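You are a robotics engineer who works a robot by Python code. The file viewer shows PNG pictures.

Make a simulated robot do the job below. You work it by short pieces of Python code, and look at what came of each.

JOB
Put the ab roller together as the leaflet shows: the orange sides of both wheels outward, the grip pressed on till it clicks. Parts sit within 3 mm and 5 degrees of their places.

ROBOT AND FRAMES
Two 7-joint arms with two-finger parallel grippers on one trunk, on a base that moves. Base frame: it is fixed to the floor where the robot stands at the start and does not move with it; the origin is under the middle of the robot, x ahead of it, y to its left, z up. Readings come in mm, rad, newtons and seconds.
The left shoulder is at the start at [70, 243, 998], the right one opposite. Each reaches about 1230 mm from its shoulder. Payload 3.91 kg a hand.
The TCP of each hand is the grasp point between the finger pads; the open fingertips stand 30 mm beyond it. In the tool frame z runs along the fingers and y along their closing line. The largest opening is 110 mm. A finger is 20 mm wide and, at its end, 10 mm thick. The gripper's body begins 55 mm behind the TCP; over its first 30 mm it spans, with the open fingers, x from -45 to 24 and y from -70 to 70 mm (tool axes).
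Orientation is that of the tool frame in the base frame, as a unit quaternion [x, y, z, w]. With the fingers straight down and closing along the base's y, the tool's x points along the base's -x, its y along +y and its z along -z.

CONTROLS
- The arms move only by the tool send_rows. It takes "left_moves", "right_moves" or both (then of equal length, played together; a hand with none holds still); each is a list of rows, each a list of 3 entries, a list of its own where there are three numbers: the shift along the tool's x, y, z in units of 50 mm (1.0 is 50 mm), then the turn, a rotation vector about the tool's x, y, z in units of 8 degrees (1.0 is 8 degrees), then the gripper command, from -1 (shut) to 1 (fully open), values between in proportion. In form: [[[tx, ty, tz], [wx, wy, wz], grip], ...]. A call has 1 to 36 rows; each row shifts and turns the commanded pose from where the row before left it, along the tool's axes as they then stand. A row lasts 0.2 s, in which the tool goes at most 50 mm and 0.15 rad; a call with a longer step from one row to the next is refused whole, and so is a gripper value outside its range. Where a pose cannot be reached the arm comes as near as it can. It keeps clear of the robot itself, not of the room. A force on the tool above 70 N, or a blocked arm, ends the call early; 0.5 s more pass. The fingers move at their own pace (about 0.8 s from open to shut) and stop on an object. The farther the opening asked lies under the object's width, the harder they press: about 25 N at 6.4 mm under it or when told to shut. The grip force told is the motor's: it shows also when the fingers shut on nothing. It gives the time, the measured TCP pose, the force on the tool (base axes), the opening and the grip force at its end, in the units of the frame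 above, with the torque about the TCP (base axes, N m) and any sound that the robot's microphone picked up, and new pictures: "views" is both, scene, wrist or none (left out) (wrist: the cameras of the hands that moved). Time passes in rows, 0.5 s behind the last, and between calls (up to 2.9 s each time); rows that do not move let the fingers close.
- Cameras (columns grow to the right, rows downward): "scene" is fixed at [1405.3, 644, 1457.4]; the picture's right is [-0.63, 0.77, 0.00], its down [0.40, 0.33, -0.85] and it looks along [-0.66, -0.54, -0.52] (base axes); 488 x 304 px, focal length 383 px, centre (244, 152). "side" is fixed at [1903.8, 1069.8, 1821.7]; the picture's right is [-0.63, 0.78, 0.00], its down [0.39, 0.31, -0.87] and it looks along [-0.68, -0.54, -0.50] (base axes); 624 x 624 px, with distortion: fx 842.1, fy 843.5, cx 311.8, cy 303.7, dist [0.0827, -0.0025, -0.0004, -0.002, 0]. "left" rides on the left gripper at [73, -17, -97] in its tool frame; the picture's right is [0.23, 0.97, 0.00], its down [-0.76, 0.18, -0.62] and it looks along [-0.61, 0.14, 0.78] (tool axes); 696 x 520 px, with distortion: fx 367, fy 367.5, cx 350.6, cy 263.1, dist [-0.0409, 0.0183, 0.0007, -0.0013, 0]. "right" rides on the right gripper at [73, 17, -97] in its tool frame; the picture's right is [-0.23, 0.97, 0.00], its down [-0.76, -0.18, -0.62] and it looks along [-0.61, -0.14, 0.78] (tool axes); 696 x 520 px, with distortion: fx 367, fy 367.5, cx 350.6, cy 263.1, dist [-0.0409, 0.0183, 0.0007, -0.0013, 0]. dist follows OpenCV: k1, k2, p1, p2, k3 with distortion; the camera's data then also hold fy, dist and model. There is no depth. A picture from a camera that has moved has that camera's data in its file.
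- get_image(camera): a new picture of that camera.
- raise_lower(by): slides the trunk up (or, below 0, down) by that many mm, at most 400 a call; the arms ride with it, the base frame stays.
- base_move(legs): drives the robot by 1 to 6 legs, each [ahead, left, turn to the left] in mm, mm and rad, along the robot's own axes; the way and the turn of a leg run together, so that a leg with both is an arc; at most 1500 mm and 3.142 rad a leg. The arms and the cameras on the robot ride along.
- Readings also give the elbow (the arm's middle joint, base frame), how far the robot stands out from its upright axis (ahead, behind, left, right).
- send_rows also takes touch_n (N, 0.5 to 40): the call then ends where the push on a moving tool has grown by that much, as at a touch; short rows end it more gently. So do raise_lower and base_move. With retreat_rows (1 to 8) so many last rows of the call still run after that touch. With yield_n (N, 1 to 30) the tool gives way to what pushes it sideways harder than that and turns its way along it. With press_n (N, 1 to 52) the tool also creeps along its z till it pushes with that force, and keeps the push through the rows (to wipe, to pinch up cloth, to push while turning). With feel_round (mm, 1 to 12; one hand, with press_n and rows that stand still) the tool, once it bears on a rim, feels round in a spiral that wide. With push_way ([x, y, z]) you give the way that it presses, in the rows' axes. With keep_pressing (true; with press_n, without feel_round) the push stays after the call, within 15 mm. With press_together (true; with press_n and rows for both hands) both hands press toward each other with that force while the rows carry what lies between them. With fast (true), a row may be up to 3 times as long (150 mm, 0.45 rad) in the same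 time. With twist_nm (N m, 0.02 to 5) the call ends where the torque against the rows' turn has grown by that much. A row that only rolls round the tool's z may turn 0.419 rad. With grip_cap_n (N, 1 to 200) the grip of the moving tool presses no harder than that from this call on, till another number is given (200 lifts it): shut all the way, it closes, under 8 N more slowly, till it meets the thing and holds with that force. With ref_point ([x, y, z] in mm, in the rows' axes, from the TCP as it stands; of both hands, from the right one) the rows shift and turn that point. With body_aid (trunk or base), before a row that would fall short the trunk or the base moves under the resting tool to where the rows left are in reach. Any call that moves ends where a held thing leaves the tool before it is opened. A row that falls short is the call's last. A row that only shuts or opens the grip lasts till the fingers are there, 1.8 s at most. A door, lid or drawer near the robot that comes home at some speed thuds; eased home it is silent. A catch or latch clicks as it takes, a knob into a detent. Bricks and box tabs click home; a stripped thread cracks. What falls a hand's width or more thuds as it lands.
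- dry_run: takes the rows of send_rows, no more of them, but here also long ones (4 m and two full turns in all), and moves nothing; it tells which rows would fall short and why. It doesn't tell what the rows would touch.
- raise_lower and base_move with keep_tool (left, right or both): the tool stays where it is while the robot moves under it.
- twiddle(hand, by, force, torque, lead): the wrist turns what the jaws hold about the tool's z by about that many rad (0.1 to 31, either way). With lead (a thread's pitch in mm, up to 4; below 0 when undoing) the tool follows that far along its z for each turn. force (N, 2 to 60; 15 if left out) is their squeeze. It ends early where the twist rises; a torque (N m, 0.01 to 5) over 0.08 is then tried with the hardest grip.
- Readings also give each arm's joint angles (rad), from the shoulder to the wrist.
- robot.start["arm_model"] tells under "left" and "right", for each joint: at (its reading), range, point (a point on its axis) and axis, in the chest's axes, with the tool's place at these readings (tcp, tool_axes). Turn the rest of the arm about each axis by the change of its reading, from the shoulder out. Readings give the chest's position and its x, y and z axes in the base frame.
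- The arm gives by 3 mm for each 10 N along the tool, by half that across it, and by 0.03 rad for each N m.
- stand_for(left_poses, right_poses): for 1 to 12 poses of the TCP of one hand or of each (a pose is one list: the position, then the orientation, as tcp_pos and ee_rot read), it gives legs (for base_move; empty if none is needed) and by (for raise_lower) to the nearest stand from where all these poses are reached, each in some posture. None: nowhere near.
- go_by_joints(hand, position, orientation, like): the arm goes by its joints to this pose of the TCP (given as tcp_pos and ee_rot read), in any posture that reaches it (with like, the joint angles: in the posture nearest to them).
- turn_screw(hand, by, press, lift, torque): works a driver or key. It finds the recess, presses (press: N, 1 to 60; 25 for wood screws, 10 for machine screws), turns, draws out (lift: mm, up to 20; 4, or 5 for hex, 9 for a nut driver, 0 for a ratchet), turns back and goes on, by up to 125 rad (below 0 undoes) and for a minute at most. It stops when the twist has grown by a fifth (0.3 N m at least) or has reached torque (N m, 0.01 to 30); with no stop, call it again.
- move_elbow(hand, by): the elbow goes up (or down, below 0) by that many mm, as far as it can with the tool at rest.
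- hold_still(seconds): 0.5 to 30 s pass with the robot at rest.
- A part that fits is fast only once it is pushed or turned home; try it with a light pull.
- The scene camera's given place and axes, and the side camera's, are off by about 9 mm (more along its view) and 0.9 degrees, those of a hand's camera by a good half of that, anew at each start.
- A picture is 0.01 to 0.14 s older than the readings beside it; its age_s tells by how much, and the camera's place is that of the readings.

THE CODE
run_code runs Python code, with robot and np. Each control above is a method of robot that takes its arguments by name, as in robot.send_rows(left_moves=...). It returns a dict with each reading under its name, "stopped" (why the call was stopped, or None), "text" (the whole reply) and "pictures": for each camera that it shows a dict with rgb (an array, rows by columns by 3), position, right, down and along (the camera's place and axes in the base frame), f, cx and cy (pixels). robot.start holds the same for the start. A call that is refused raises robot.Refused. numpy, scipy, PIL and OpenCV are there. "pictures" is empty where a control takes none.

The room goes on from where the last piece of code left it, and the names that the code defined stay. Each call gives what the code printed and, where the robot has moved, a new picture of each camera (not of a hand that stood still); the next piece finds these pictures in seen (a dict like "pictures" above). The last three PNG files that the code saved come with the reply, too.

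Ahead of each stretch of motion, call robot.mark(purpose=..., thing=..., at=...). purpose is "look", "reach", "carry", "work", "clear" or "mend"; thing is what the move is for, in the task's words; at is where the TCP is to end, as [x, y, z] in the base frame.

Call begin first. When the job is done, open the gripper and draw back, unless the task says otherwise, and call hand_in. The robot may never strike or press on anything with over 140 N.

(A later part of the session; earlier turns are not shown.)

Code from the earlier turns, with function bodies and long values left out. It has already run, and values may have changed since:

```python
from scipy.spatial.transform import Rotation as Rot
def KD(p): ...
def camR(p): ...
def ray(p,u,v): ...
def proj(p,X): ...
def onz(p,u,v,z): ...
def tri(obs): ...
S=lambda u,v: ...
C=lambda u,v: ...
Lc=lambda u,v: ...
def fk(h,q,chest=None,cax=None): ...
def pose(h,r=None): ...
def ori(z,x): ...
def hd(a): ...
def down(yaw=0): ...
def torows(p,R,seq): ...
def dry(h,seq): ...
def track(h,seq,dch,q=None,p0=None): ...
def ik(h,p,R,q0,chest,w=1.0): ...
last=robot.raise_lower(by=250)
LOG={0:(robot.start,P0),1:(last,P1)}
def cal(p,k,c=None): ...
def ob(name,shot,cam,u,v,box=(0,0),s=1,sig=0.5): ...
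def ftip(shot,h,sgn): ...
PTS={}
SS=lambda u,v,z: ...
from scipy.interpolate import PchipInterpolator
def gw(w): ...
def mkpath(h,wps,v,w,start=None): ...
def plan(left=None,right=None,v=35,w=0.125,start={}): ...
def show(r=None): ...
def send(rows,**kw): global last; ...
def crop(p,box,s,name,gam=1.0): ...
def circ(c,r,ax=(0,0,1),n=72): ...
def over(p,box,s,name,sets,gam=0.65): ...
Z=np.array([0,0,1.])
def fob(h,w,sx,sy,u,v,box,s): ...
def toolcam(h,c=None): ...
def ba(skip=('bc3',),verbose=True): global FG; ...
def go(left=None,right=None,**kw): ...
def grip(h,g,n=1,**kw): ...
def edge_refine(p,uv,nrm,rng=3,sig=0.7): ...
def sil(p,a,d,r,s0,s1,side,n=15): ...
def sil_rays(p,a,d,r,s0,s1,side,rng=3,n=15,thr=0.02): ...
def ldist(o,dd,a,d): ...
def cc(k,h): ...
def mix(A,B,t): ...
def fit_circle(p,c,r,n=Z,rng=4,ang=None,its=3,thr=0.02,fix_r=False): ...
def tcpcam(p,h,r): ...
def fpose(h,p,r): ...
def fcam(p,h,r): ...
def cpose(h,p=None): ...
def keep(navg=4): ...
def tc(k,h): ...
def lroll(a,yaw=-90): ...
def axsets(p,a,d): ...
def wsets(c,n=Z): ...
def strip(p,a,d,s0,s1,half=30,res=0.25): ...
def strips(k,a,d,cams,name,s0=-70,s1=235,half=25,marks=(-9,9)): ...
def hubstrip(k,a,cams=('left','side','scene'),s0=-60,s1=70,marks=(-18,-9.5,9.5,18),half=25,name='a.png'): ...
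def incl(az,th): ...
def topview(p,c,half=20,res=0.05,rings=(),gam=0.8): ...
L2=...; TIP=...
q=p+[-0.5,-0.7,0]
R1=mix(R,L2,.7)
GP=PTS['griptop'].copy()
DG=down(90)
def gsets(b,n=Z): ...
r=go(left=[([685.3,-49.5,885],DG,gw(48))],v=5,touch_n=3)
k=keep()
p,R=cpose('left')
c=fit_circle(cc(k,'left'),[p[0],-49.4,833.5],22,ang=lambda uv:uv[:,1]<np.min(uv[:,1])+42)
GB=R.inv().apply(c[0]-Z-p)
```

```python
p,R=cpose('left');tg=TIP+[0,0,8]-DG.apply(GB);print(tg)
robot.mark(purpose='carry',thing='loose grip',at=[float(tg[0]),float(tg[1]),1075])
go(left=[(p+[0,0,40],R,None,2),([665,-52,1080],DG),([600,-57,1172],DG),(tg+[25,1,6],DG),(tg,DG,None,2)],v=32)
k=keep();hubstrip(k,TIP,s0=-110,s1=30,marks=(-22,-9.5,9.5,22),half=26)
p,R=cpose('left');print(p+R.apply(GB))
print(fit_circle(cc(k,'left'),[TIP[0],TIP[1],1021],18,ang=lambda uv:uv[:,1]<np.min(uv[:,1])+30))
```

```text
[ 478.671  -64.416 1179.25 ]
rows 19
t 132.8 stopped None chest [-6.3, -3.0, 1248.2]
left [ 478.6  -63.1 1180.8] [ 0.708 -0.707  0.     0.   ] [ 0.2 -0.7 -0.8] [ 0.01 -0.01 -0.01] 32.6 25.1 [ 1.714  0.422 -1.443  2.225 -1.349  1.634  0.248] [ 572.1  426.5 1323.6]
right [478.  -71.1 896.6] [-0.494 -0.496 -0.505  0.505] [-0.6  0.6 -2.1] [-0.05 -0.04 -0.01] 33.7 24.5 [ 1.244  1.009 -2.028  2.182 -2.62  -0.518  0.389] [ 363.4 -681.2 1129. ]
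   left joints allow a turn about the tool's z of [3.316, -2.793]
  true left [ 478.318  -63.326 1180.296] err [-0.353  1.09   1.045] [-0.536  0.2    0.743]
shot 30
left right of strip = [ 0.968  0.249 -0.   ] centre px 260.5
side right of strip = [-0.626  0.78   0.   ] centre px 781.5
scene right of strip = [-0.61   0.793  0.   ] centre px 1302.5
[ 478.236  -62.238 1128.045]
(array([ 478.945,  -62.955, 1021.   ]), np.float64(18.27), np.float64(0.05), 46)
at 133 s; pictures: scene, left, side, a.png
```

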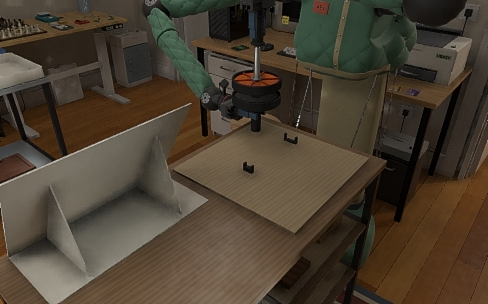

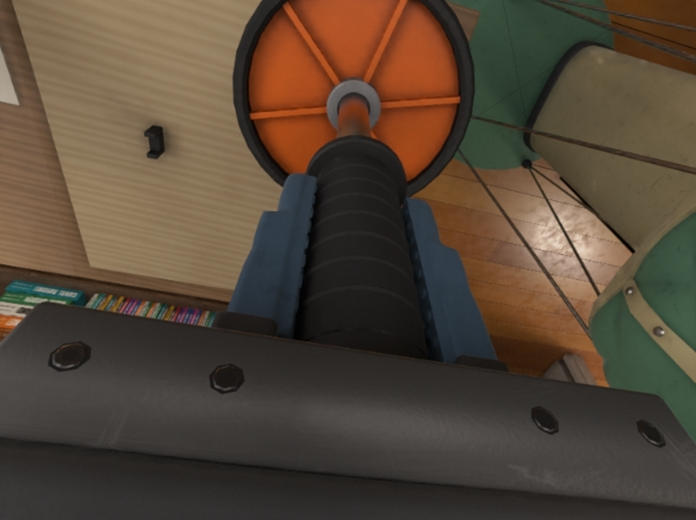

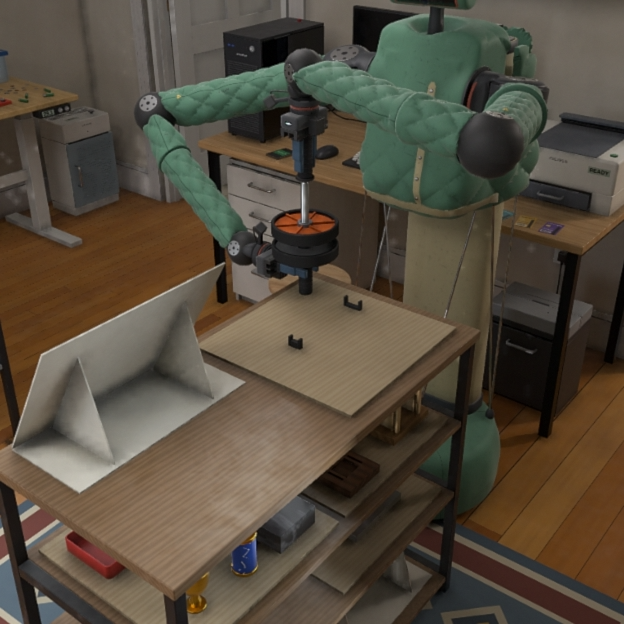

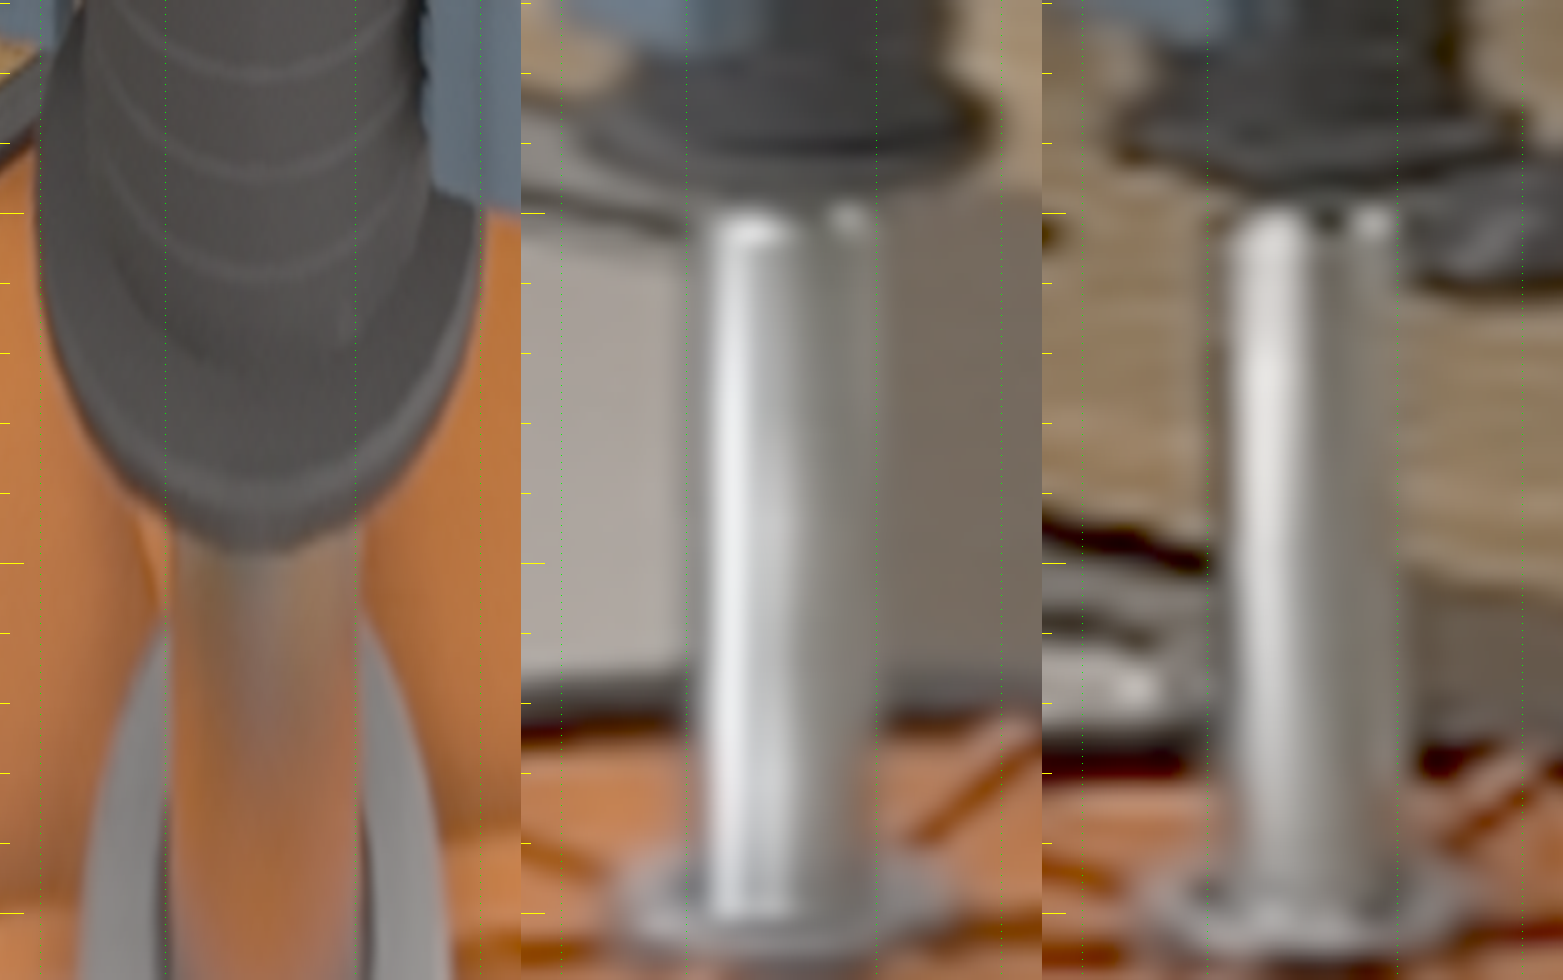

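```python
p,R=cpose('left');q=p+[0.6,-0.8,0]
r=go(left=[(q+[0,0,-5],DG,None,1.5),(q+[0,0,-16],DG,None,4),([q[0],q[1]+0.5,1073],DG)],v=5.5,touch_n=4)
k=keep();hubstrip(k,TIP,s0=-140,s1=-30,marks=(-22,-9.5,9.5,22),half=26)
p,R=cpose('left');print(p+R.apply(GB))
```

```text
rows 26
t 139.1 stopped stopped in row 26 (left hand): the force on the tool changed by as much as was asked; the commanded pose now lies on the row's line, as far along as the tool got chest [-7.4, -2.9, 1242.0]
left [ 479.2  -64.  1075.2] [ 0.708 -0.707  0.     0.   ] [ 0.3  0.2 -5. ] [ 0.11  0.02 -0.02] 32.6 24.7 [ 1.614  0.422 -1.567  2.253 -1.52   1.562  0.258] [ 579.5  430.8 1260.9]
right [478.1 -71.4 896.6] [-0.494 -0.494 -0.506  0.506] [-0.3 -1.1 -2.6] [-0.08 -0.03  0.02] 33.7 24.9 [ 1.253  1.014 -2.026  2.19  -2.62  -0.517  0.396] [ 364.2 -682.3 1126.9]
   left joints allow a turn about the tool's z of [3.142, -2.793]
   heard snap
   stopped in row 26 (left hand) the force on the tool changed by as much as was asked; the commanded pose now lies on the row's line, as far along as the tool got
  true left [ 478.793  -64.048 1075.209] err [-0.125 -0.422  2.209] [ 1.115  0.12  -0.637]
shot 31
left right of strip = [ 0.968  0.251 -0.   ] centre px 260.5
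side right of strip = [-0.626  0.78   0.   ] centre px 781.5
scene right of strip = [-0.61   0.793  0.   ] centre px 1302.5
[ 478.717  -62.874 1022.96 ]
at 139 s; pictures: scene, left, side, a.png
```

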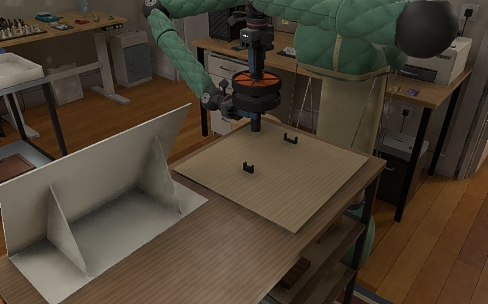

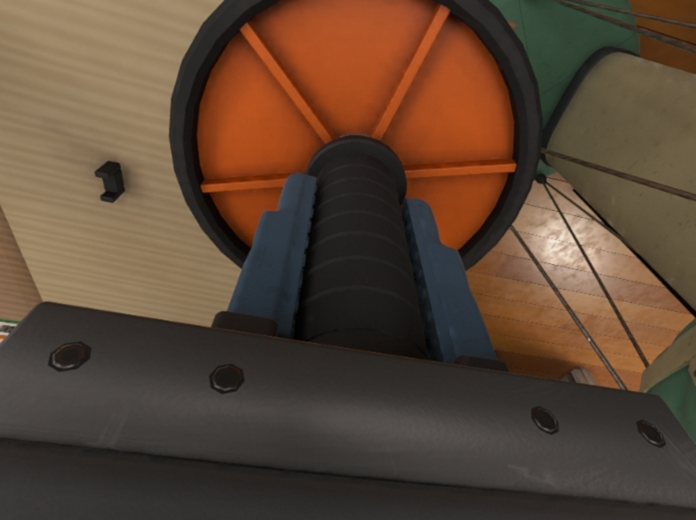

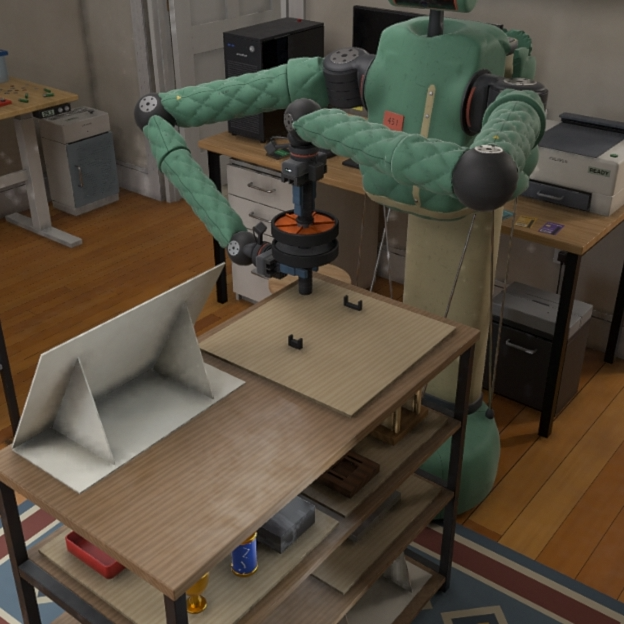

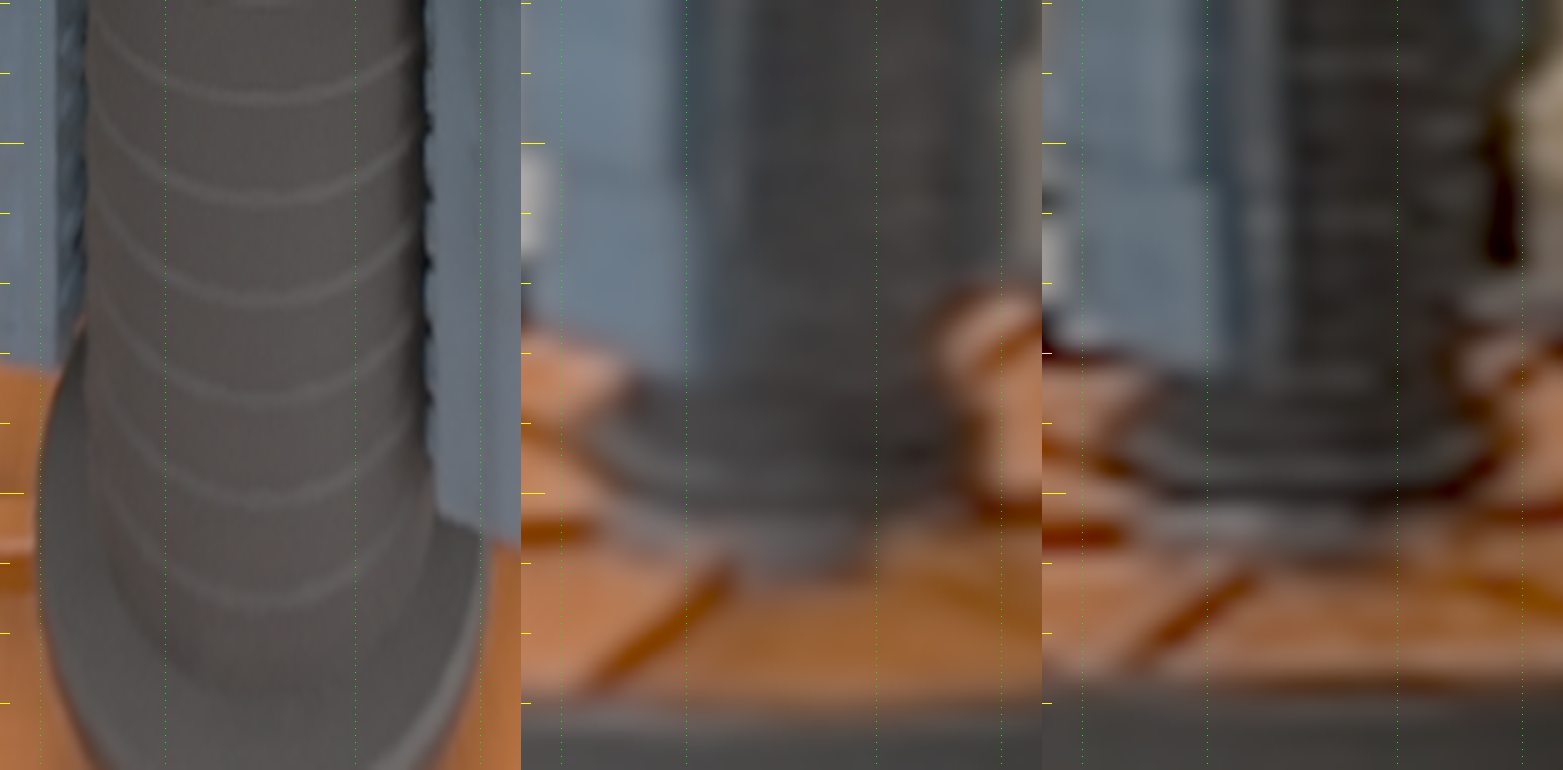

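```python
print(last['text'])
p,R=cpose('left')
robot.mark(purpose='work',thing='loose grip',at=p.tolist())
send({'left_moves':[[[0,0,0],[0,0,0],-1]]*6},press_n=20)
k1=keep();print(cpose('left')[0])
def spoke_r(k):
    pc=cc(k,'left');return fit_circle(pc,[TIP[0],TIP[1],1013],70,rng=5,ang=lambda uv:uv[:,1]<230)
print(spoke_r(30),spoke_r(31),spoke_r(k1))
for kk in (29,30,31,k1): print(fit_circle(tc(kk,'left'),GB-[0,0,1],22,ang=lambda uv:uv[:,1]<np.min(uv[:,1])+42))
```

```text
time: 139.1
left_tcp_pos: [479.2, -64.0, 1075.2]
left_ee_rot: [0.708, -0.707, 0.0, 0.0]
left_ft_force: [0.3, 0.2, -5.0]
left_torque: [0.11, 0.02, -0.02]
left_gripper_width: 32.6
left_grasp_force: 24.7
left_joint angles: [1.614, 0.422, -1.567, 2.253, -1.52, 1.562, 0.258]
left_elbow: [579.5, 430.8, 1260.9]
right_tcp_pos: [478.1, -71.4, 896.6]
right_ee_rot: [-0.494, -0.494, -0.506, 0.506]
right_ft_force: [-0.3, -1.1, -2.6]
right_torque: [-0.08, -0.03, 0.02]
right_gripper_width: 33.7
right_grasp_force: 24.9
right_joint angles: [1.253, 1.014, -2.026, 2.19, -2.62, -0.517, 0.396]
right_elbow: [364.2, -682.3, 1126.9]
left joints allow a turn about the tool's z of: [3.142, -2.793]
trunk travel left (down, up): [-686.0, 254.0]
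robot x, y, heading: [-1.1, -1.3, 0.002]
stands out: [646.0, 271.0, 501.0, 776.0]
chest position: [-7.4, -2.9, 1242.0]
chest axes: [[1.0, 0.0, 0.0055], [0.0, 1.0, 0.0019], [-0.0055, -0.0019, 1.0]]
heard: snap
stopped in row 26 (left hand): the force on the tool changed by as much as was asked; the commanded pose now lies on the row's line, as far along as the tool got
t 140.6 stopped None chest [-8.2, -2.4, 1242.5]
left [ 479.3  -64.1 1075. ] [-0.706  0.708  0.001  0.   ] [-2.5  1.2 17.3] [ 0.14  0.14 -0.02] 32.6 24.9 [ 1.613  0.422 -1.566  2.25  -1.52   1.56   0.255] [ 579.4  427.9 1262.4]
right [478.1 -71.5 896.5] [-0.494 -0.495 -0.505  0.506] [ 1.5 -0.8 -1.9] [0.03 0.06 0.01] 33.7 24.9 [ 1.255  1.012 -2.028  2.189 -2.62  -0.517  0.398] [ 364.7 -682.2 1127.3]
   left_mean force [-1.18, 1.18, 17.41]
   right_mean force [1.29, -0.64, -2.84]
   left joints allow a turn about the tool's z of [3.142, -2.618]
shot 32
[ 478.889  -64.139 1075.025]
(array([ 478.917,  -63.002, 1013.   ]), np.float64(70.82), np.float64(0.09), 55) (array([ 478.776,  -63.643, 1013.   ]), np.float64(70.54), np.float64(0.11), 46) (array([ 478.827,  -63.746, 1013.   ]), np.float64(70.46), np.float64(0.11), 46)
(array([-1.171,  0.072, 51.25 ]), np.float64(21.96), np.float64(0.04), 40)
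(array([-0.931,  0.025, 51.25 ]), np.float64(21.78), np.float64(0.04), 40)
(array([-1.042,  0.017, 51.25 ]), np.float64(21.88), np.float64(0.04), 40)
(array([-1.118,  0.006, 51.25 ]), np.float64(21.89), np.float64(0.04), 40)
at 141 s; pictures: scene, side
```

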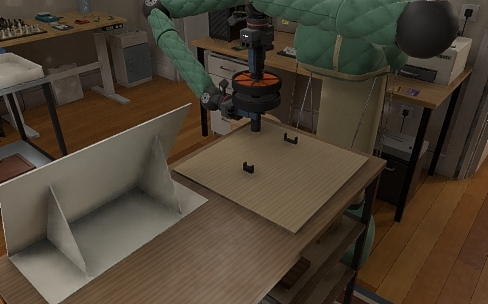

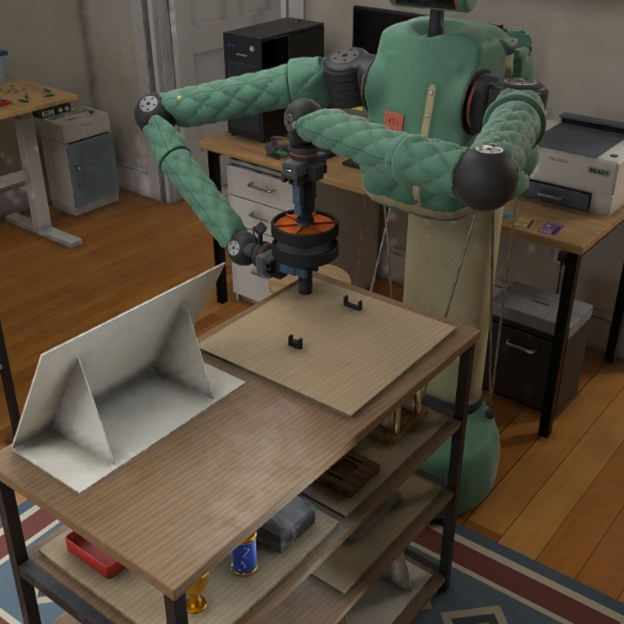

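```python
send({'left_moves':[[[0,0,-1.5/50],[0,0,0],-1]]*4+[[[0,0,0],[0,0,0],-1]]*3})
k2=keep();print(cpose('left')[0],spoke_r(k2),fit_circle(tc(k2,'left'),GB-[0,0,1],22,ang=lambda uv:uv[:,1]<np.min(uv[:,1])+42))
```

```text
t 142.1 stopped None chest [-7.3, -2.7, 1242.0]
left [ 479.4  -64.  1075.1] [-0.706  0.708  0.001  0.   ] [-1.   0.5  4.4] [ 0.07  0.09 -0.03] 32.6 25.1 [ 1.611  0.422 -1.566  2.251 -1.52   1.562  0.257] [ 579.4  427.9 1262.4]
right [478.2 -71.4 896.6] [-0.494 -0.495 -0.505  0.506] [ 1.8 -0.4 -3.8] [-0.04  0.03  0.01] 33.7 25.1 [ 1.255  1.012 -2.028  2.19  -2.62  -0.517  0.398] [ 363.3 -685.7 1128.4]
   left_mean force [-1.05, 1.11, 3.44]
   right_mean force [1.13, -0.75, -3.28]
   left joints allow a turn about the tool's z of [3.142, -2.618]
shot 33
[ 478.998  -64.051 1075.121] (array([ 478.921,  -63.653, 1013.   ]), np.float64(70.5), np.float64(0.11), 46) (array([-1.098, -0.01 , 51.25 ]), np.float64(21.88), np.float64(0.04), 40)
at 142 s; pictures: scene, side
```

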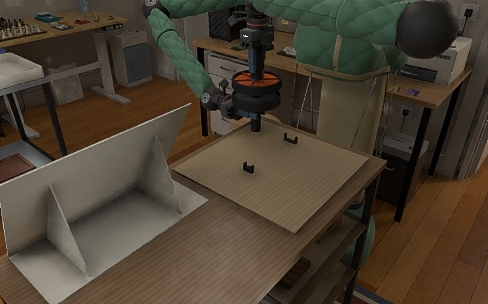

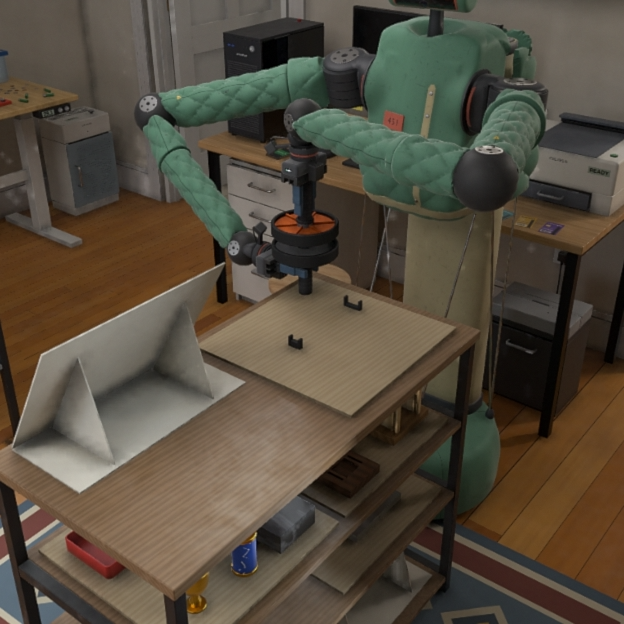

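```python
send({'left_moves':[[[0,0,-1.4/50],[0,0,0],-1]]*4+[[[0,0,0],[0,0,0],-1]]*3})
k3=keep();print(cpose('left')[0],cpose('right')[0],spoke_r(k3),fit_circle(tc(k3,'left'),GB-[0,0,1],22,ang=lambda uv:uv[:,1]<np.min(uv[:,1])+42))
```

```text
t 143.6 stopped None chest [-6.8, -2.7, 1242.0]
left [ 479.   -62.7 1076.8] [-0.706  0.708  0.001  0.001] [  0.    0.2 -12. ] [ 0.06 -0.02 -0.06] 32.6 25.2 [ 1.614  0.424 -1.562  2.253 -1.518  1.564  0.258] [ 574.8  431.4 1265.7]
right [478.  -72.1 899.3] [-0.493 -0.496 -0.505  0.507] [-1.4 -0.2  3.8] [ 0.02 -0.03  0.06] 33.7 25.0 [ 1.257  1.014 -2.028  2.192 -2.62  -0.515  0.398] [ 363.3 -685.7 1128.4]
   left_mean force [-0.21, -0.26, -9.89]
   right_mean force [0.23, 0.25, 3.15]
   left joints allow a turn about the tool's z of [3.142, -2.793]
shot 34
[ 478.388  -62.597 1076.91 ] [478.138 -71.967 899.065] (array([ 478.242,  -61.309, 1013.   ]), np.float64(71.31), np.float64(0.11), 46) (array([-1.12 ,  0.001, 51.25 ]), np.float64(21.9), np.float64(0.04), 40)
at 144 s; pictures: scene, right, side
```

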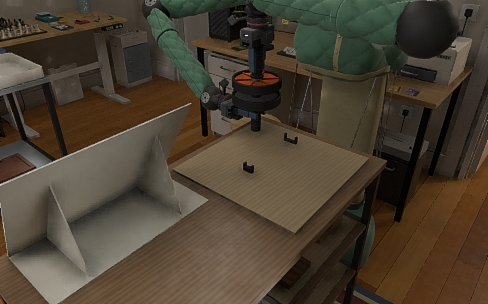

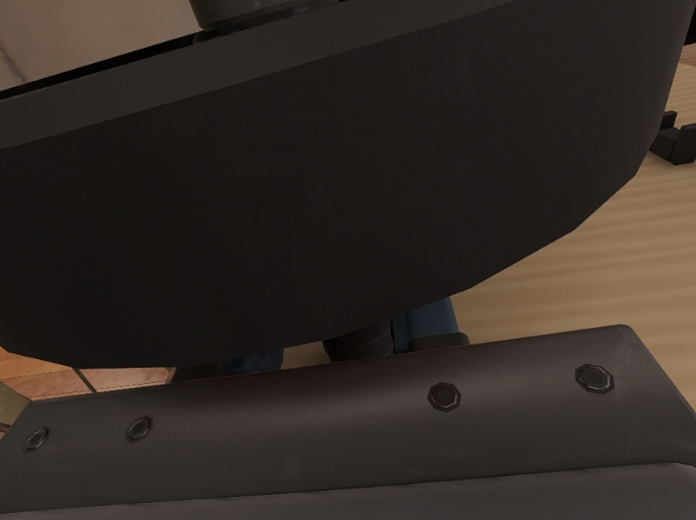

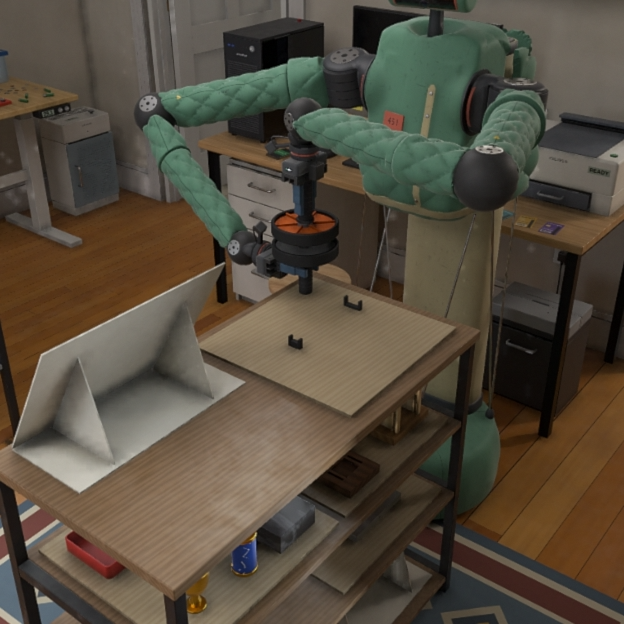

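```python
PL,RL=cpose('left');PR,RR=cpose('right')
top=PL+RL.apply(GB);bot=PR+RR.apply([0,0,8.2]);dax=(top-bot)/np.linalg.norm(top-bot);Cc=top-43*dax;print(dax,Cc,RL.apply([0,0,-1]))
dax=dax-RL.apply(Z);dax/=np.linalg.norm(dax)
Rend=Rot.from_euler('z',-10,degrees=True)*Rot.from_euler('x',-90,degrees=True)*Rot.from_rotvec(np.cross(dax,Z))
ts=np.array([0,.18,.58,.86,1]);Pp=PchipInterpolator(ts,np.array([Cc,[497,-48,999],[555,15,987],[584,68,948],[587,75,922]]));Fp=PchipInterpolator(ts,[0,.14,.64,.96,1])
n=30;vel=np.ones(n)
for i in range(4): vel[i]=vel[-1-i]=(i+1)/5
ss=np.minimum(np.cumsum(vel)/vel.sum(),1);rv=Rend.as_rotvec()
def rigid(P,R): return torows(P,R,[(Pp(s)+Rot.from_rotvec(rv*Fp(s)).apply(P-Cc),Rot.from_rotvec(rv*Fp(s))*R,-1) for s in ss])
rows={'left_moves':rigid(PL,RL),'right_moves':rigid(PR,RR)}
endL=Pp(1)+Rend.apply(PL-Cc);endR=Pp(1)+Rend.apply(PR-Cc);print(endL,endR)
d=robot.dry_run(**rows);print(d['text'])
if not any('short' in k for k in d):
    robot.mark(purpose='carry',thing='ab roller',at=(endL-[0,0,9]).tolist())
    send(rows);print(cpose('left')[0]-endL,cpose('right')[0]-endR);k=keep()
```

```text
[0.002 0.019 1.   ] [478.24  -62.197 981.67 ] [ 0.    -0.002  1.   ]
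[603.597 168.776 923.213] [572.616  -6.424 931.063]
right hand would fall short: row 15, 16, 17, 18 (row 15: joint 3 at its end (1 is at the shoulder); short by 6.0 mm and 0.07 rad; the last pose is in reach with the trunk moved by 50.0 mm; with body_aid the robot looks for a place from which the rows are in reach)
at 144 s; pictures: scene, side
```

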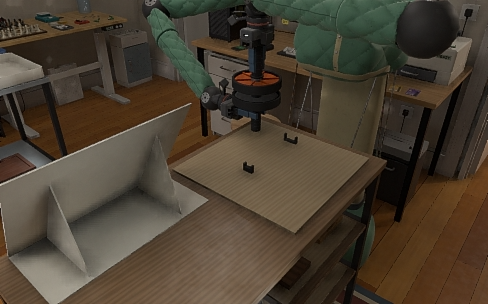

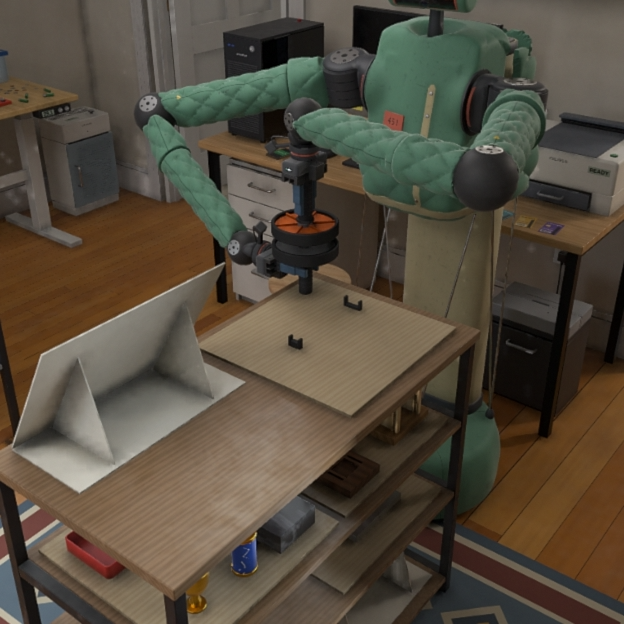

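```python
dax=np.array([0,0.003,1.]);dax/=np.linalg.norm(dax);Cc=top-43*dax
def laydown(yawm,yawe,n=30,endp=(587,75,922)):
    ts=np.array([0,.22,.6,.87,1]);e=np.array(endp,float)
    Pp=PchipInterpolator(ts,np.array([Cc,np.r_[(Cc+(e-Cc)*.17)[:2],999],np.r_[(Cc+(e-Cc)*.65)[:2],987],np.r_[(Cc+(e-Cc)*.96)[:2],948],e]));Fp=PchipInterpolator(ts,[0,.14,.64,.96,1]);Yp=PchipInterpolator(ts,[0,yawm*.85,yawm*.6+yawe*.4,yawe,yawe])
    vel=np.ones(n)
    for i in range(4): vel[i]=vel[-1-i]=(i+1)/5
    ss=np.minimum(np.cumsum(vel)/vel.sum(),1)
    Q=lambda s:Rot.from_euler('z',float(Yp(s)),degrees=True)*Rot.from_euler('x',-90*float(Fp(s)),degrees=True)*Rot.from_rotvec(np.cross(dax,Z)*s)
    rig=lambda P,R:[(Pp(s)+Q(s).apply(P-Cc),Q(s)*R,-1) for s in ss]
    sl,sr=rig(PL,RL),rig(PR,RR)
    return {'left_moves':torows(PL,RL,sl),'right_moves':torows(PR,RR,sr)},sl,sr
for ym,ye in ((0,0),(-8,-8),(-12,-12),(-15,-15),(-18,-15),(-22,-15),(-26,-20),(-32,-25),(10,0),(20,0)):
    rows,sl,sr=laydown(ym,ye);print(ym,ye,robot.dry_run(**rows)['text'][:230])
```

```text
0 0 right hand would fall short: row 16, 17, 18, 19, 20, 21, 22, 23, 24 (row 16: joint 3, 5 at its end (1 is at the shoulder); short by 7.0 mm and 0.087 rad; another posture of the arm reaches the last pose; with body_aid the robot lo
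-8 -8 every row is in reach
-12 -12 every row is in reach
-15 -15 every row is in reach
-18 -15 every row is in reach
-22 -15 every row is in reach
-26 -20 every row is in reach
-32 -25 every row is in reach
10 0 right hand would fall short: row 15, 16, 17, 18, 19, 20, 21, 22, 23, 26 (row 15: joint 3, 5 at its end (1 is at the shoulder); short by 7.0 mm and 0.087 rad; another posture of the arm reaches the last pose; with body_aid the robo
20 0 right hand would fall short: row 14, 15, 16, 17, 18, 19, 20, 21, 22, 23, 26 (row 14: joint 3, 5 at its end (1 is at the shoulder); short by 7.0 mm and 0.087 rad; another posture of the arm reaches the last pose; with body_aid the
at 144 s; pictures: scene, side
```

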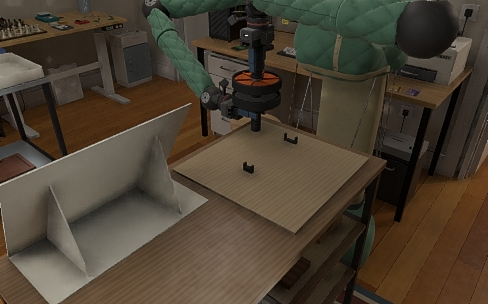

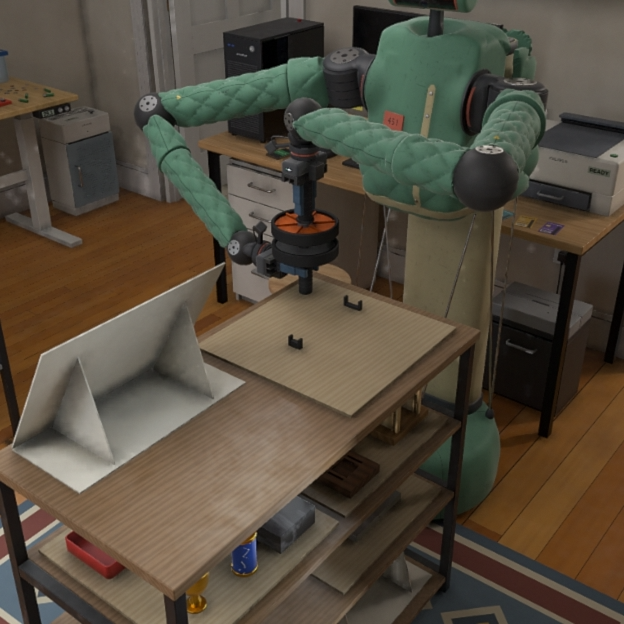

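```python
rows,sl,sr=laydown(-18,-15,32)
d=robot.dry_run(**rows);print(d['text'])
if not any('short' in k for k in d):
    robot.mark(purpose='carry',thing='ab roller',at=(sl[-1][0]-[0,0,9]).tolist())
    send(rows)
    for h,s in (('left',sl),('right',sr)):
        p,R=cpose(h);print(h,p,p-s[-1][0],(R*s[-1][1].inv()).as_rotvec()*1000)
    k=keep()
```

```text
every row is in reach
t 150.5 stopped None chest [-6.3, 1.3, 1242.4]
left [612.3 167.9 925.6] [-0.429  0.564 -0.431 -0.559] [-0.6  2.4 -2.8] [ 0.01 -0.12 -0.21] 32.7 24.3 [ 0.66   0.972 -1.019  1.854 -0.468  1.068 -1.686] [288.2 670.6 992.3]
right [565.2  -3.9 929.8] [ 0.794  0.608  0.009 -0.008] [ 1.  -2.4 -3.5] [ 0.    0.14 -0.1 ] 33.7 24.7 [ 1.396  0.579 -1.649  2.138 -1.787  1.478  0.265] [ 538.5 -508.6 1159. ]
   left joints allow a turn about the tool's z of [1.92, -5.585]
   right joints allow a turn about the tool's z of [2.793, -3.316]
left [612.184 168.406 925.453] [0.46  1.426 2.077] [-2.142 -4.502 -1.786]
right [565.261  -3.77  929.586] [-0.185  0.997 -2.627] [-2.285 -1.997 -3.284]
shot 35
at 150 s; pictures: scene, right, left, side
```

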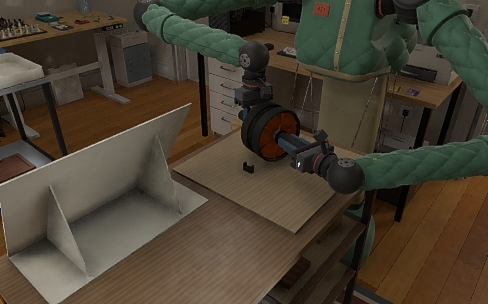

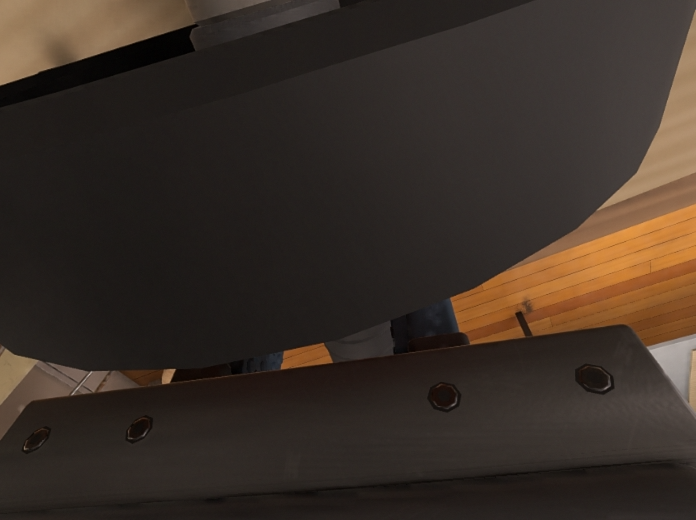

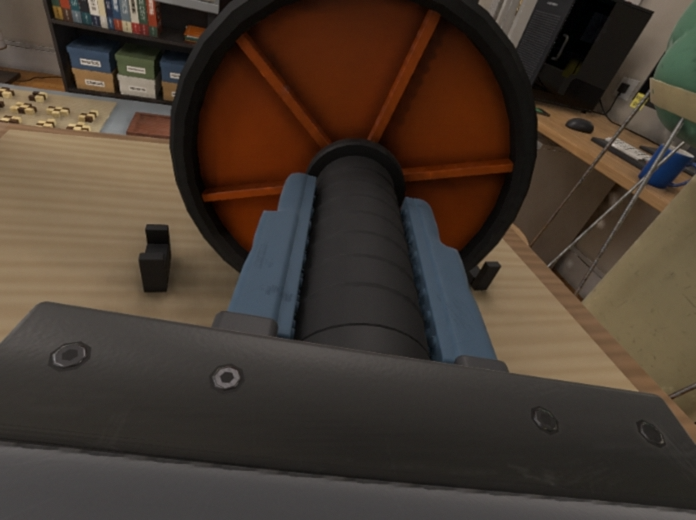

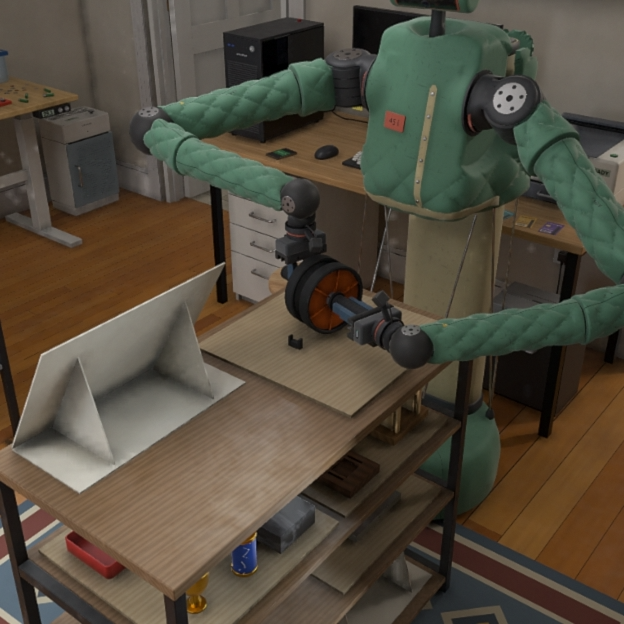

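```python
pl_,Rl=cpose('left');pr_,Rr=cpose('right')
go(left=[(pl_+[0,0,-13.5],Rl)],right=[(pr_+[0,0,-11.5],Rr)],v=2.5,touch_n=4,hold=2)
k=keep()
```

```text
rows 11
t 152.2 stopped stopped in row 6 (left hand): the force on the tool changed by as much as was asked; the commanded pose now lies on the row's line, as far along as the tool got chest [-6.4, 1.2, 1242.4]
left [612.  168.9 919.4] [-0.429  0.563 -0.431 -0.56 ] [ 1.5  3.  -2.6] [-0.16 -0.08 -0.07] 32.7 24.5 [ 0.649  0.967 -1.018  1.843 -0.469  1.072 -1.695] [286.7 669.1 986.2]
right [565.9  -2.8 922.4] [ 0.793  0.609  0.01  -0.009] [-0.4 -3.  -4.4] [ 0.06  0.09 -0.01] 33.7 24.9 [ 1.389  0.579 -1.655  2.136 -1.799  1.47   0.262] [ 534.8 -508.2 1149.9]
   left joints allow a turn about the tool's z of [1.92, -5.585]
   right joints allow a turn about the tool's z of [2.793, -3.316]
   stopped in row 6 (left hand) the force on the tool changed by as much as was asked; the commanded pose now lies on the row's line, as far along as the tool got
  true left [612.157 168.915 918.989] err [-0.027  0.509  7.036] [-1.246  2.173  1.678]
  true right [566.24   -3.018 922.465] err [0.979 0.752 4.379] [ 2.683 -0.754  2.112]
shot 36
at 152 s; pictures: scene, right, left, side
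```

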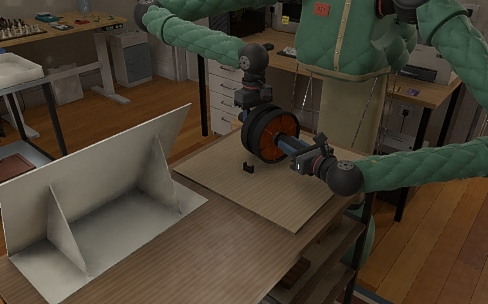

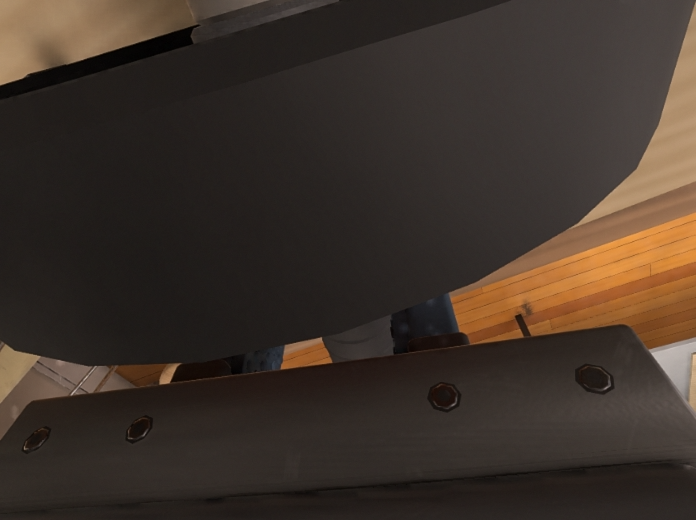

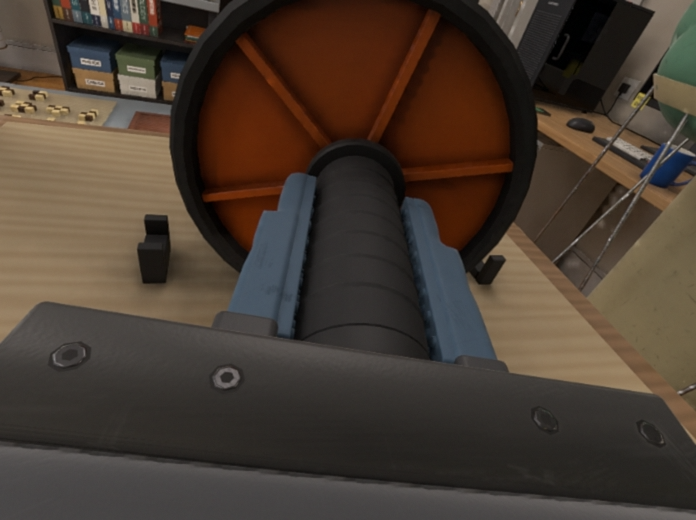

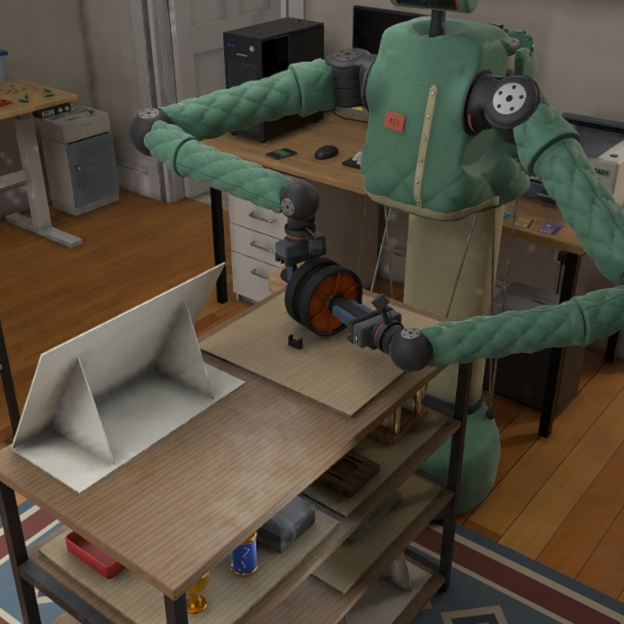

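```python
pl_,Rl=cpose('left');pr_,Rr=cpose('right')
go(left=[(pl_+[0,0,-4.5],Rl)],right=[(pr_+[0,0,-2.5],Rr)],v=1.5,hold=3)
k=keep()
```

```text
rows 8
t 153.8 stopped None chest [-6.6, 1.4, 1242.4]
left [613.8 170.4 916.1] [ 0.426 -0.561  0.434  0.562] [-0.2  4.9  0. ] [-0.34  0.05 -0.2 ] 32.7 25.7 [ 0.644  0.962 -1.016  1.836 -0.466  1.08  -1.702] [288.  667.3 981.9]
right [565.8  -3.4 921.7] [ 0.794  0.608  0.009 -0.007] [-0.1 -3.9 -3.8] [-0.2   0.09 -0.11] 33.7 24.2 [ 1.388  0.578 -1.656  2.133 -1.799  1.473  0.264] [ 539.2 -507.7 1151.3]
   left_mean force [0.29, 5.03, 1.43]
   right_mean force [0.2, -4.13, -3.6]
   left joints allow a turn about the tool's z of [1.92, -5.585]
   right joints allow a turn about the tool's z of [2.793, -3.316]
  true left [613.589 169.941 915.945] err [1.432 1.026 1.456] [-9.815  0.627 -1.462]
  true right [565.94   -3.383 921.973] err [-0.3   -0.365  2.009] [-5.393 -0.802 -1.896]
shot 37
at 154 s; pictures: scene, left, side
```

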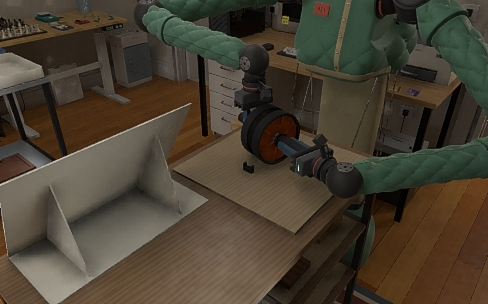

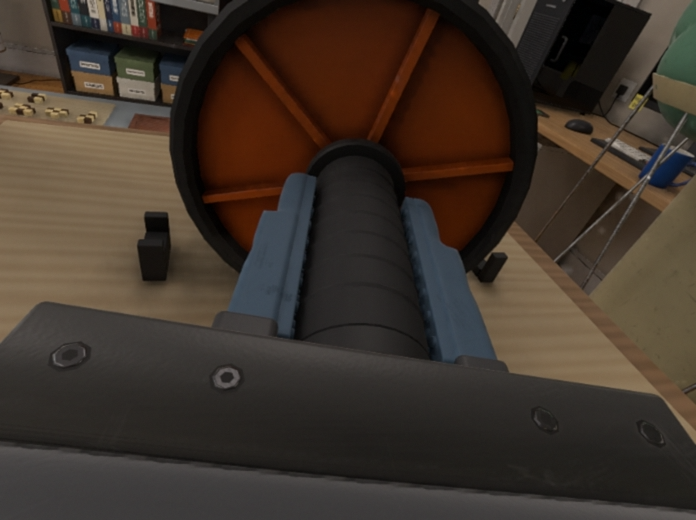

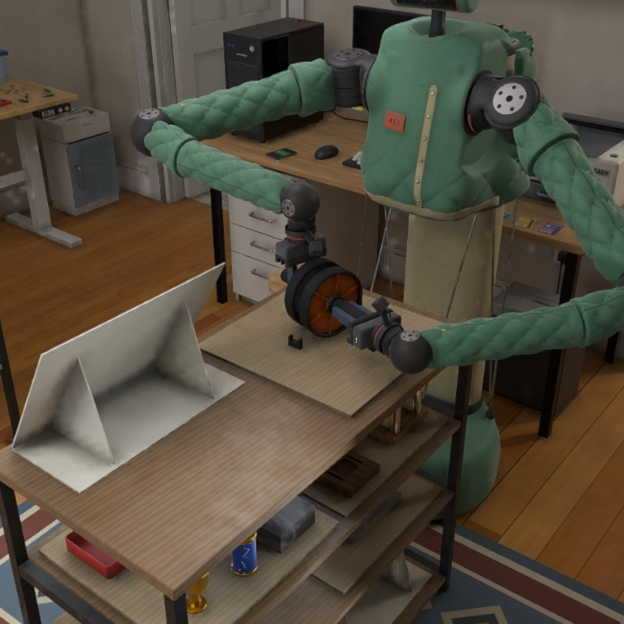

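```python
robot.mark(purpose='clear',thing='ab roller',at=[650,305,990])
grip('right',gw(62))
grip('left',gw(60),n=2)
k=keep()
```

```text
t 155.0 stopped None chest [-7.5, 1.1, 1242.6]
left [613.4 167.8 915.3] [ 0.43  -0.559  0.434  0.56 ] [2.  1.5 1.7] [-0.34  0.11  0.09] 32.7 25.1 [ 0.642  0.962 -1.016  1.84  -0.466  1.07  -1.7  ] [288.  667.3 981.9]
right [565.3  -2.5 920.1] [ 0.794  0.608  0.01  -0.006] [-0.4 -0.1 -0.1] [ 0.03  0.02 -0.01] 61.6 0.0 [ 1.388  0.574 -1.656  2.133 -1.801  1.475  0.265] [ 537.9 -506.5 1153. ]
   left_mean force [1.02, 3.92, 0.98]
   right_mean force [0.01, -2.86, -1.62]
   right joints allow a turn about the tool's z of [2.793, -3.316]
t 156.8 stopped None chest [-7.4, 1.1, 1242.5]
left [613.2 166.7 915.1] [ 0.429 -0.56   0.433  0.561] [ 0.9  1.2 -0.5] [-0.02 -0.02  0.04] 59.7 0.1 [ 0.644  0.96  -1.018  1.84  -0.469  1.07  -1.696] [286.8 667.1 985.2]
right [565.4  -2.5 920. ] [ 0.794  0.608  0.01  -0.006] [ 0.3 -0.3 -1. ] [0.   0.   0.02] 61.6 0.1 [ 1.388  0.574 -1.656  2.133 -1.801  1.475  0.265] [ 537.9 -506.5 1153. ]
   left_mean force [0.59, 0.8, 0.67]
   right_mean force [0.06, -0.03, -0.05]
   left joints allow a turn about the tool's z of [1.92, -5.585]
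shot 38
at 157 s; pictures: scene, right, left, side
```

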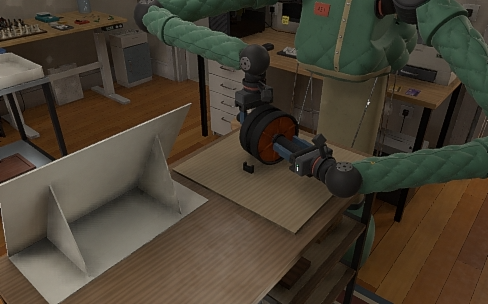

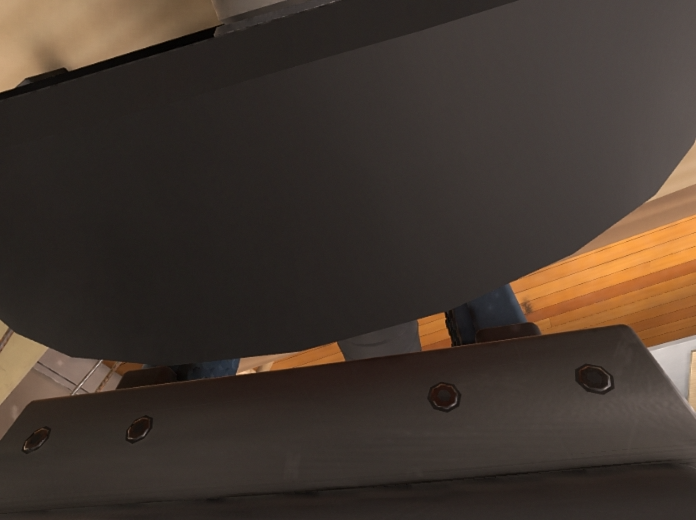

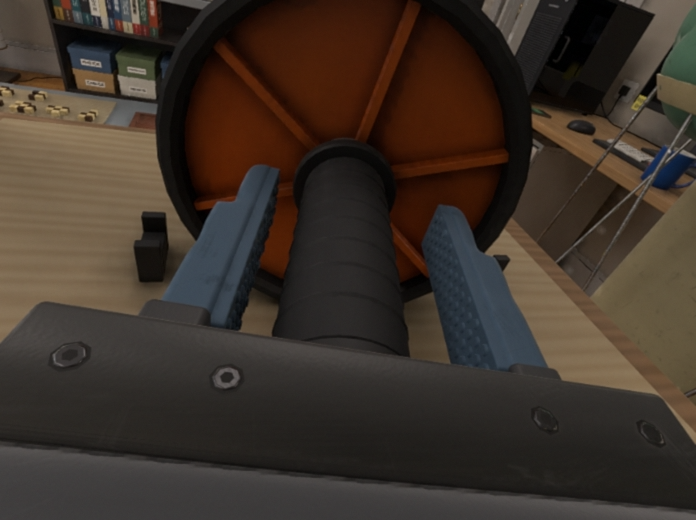

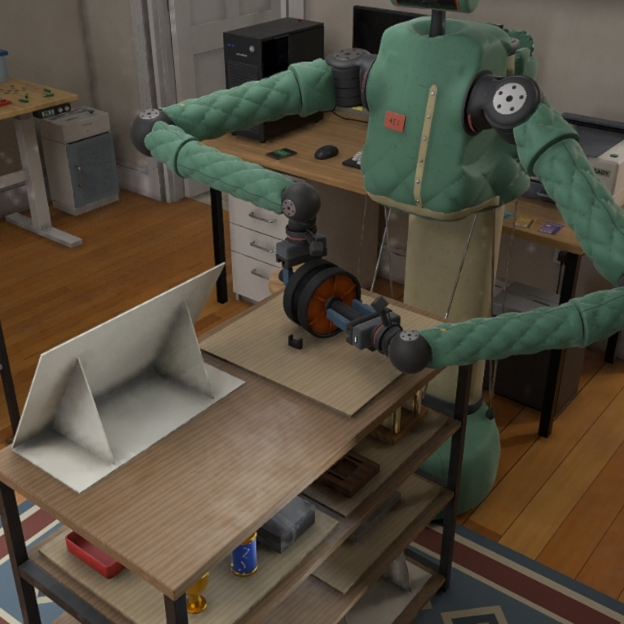

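```python
def flc(k): return fit_circle(tc(k,'left'),[-2.5,-5,51.3],22,rng=7,ang=lambda uv:uv[:,1]<np.min(uv[:,1])+42)
print(flc(38))
last=robot.hold_still(seconds=1.0);k=keep();print(flc(k),last['time'])
a=np.concatenate([LOG[38][1]['left']['rgb'][60:370,140:560],LOG[k][1]['left']['rgb'][60:370,140:560]],0);crop(a,(0,0,420,620),1.8,'a.png',0.55)
```

```text
(array([-3.869, -4.236, 51.3  ]), np.float64(22.24), np.float64(0.12), 41)
shot 39
(array([-3.693, -4.246, 51.3  ]), np.float64(22.02), np.float64(0.09), 41) 157.8
at 158 s; pictures: scene, side, a.png
```

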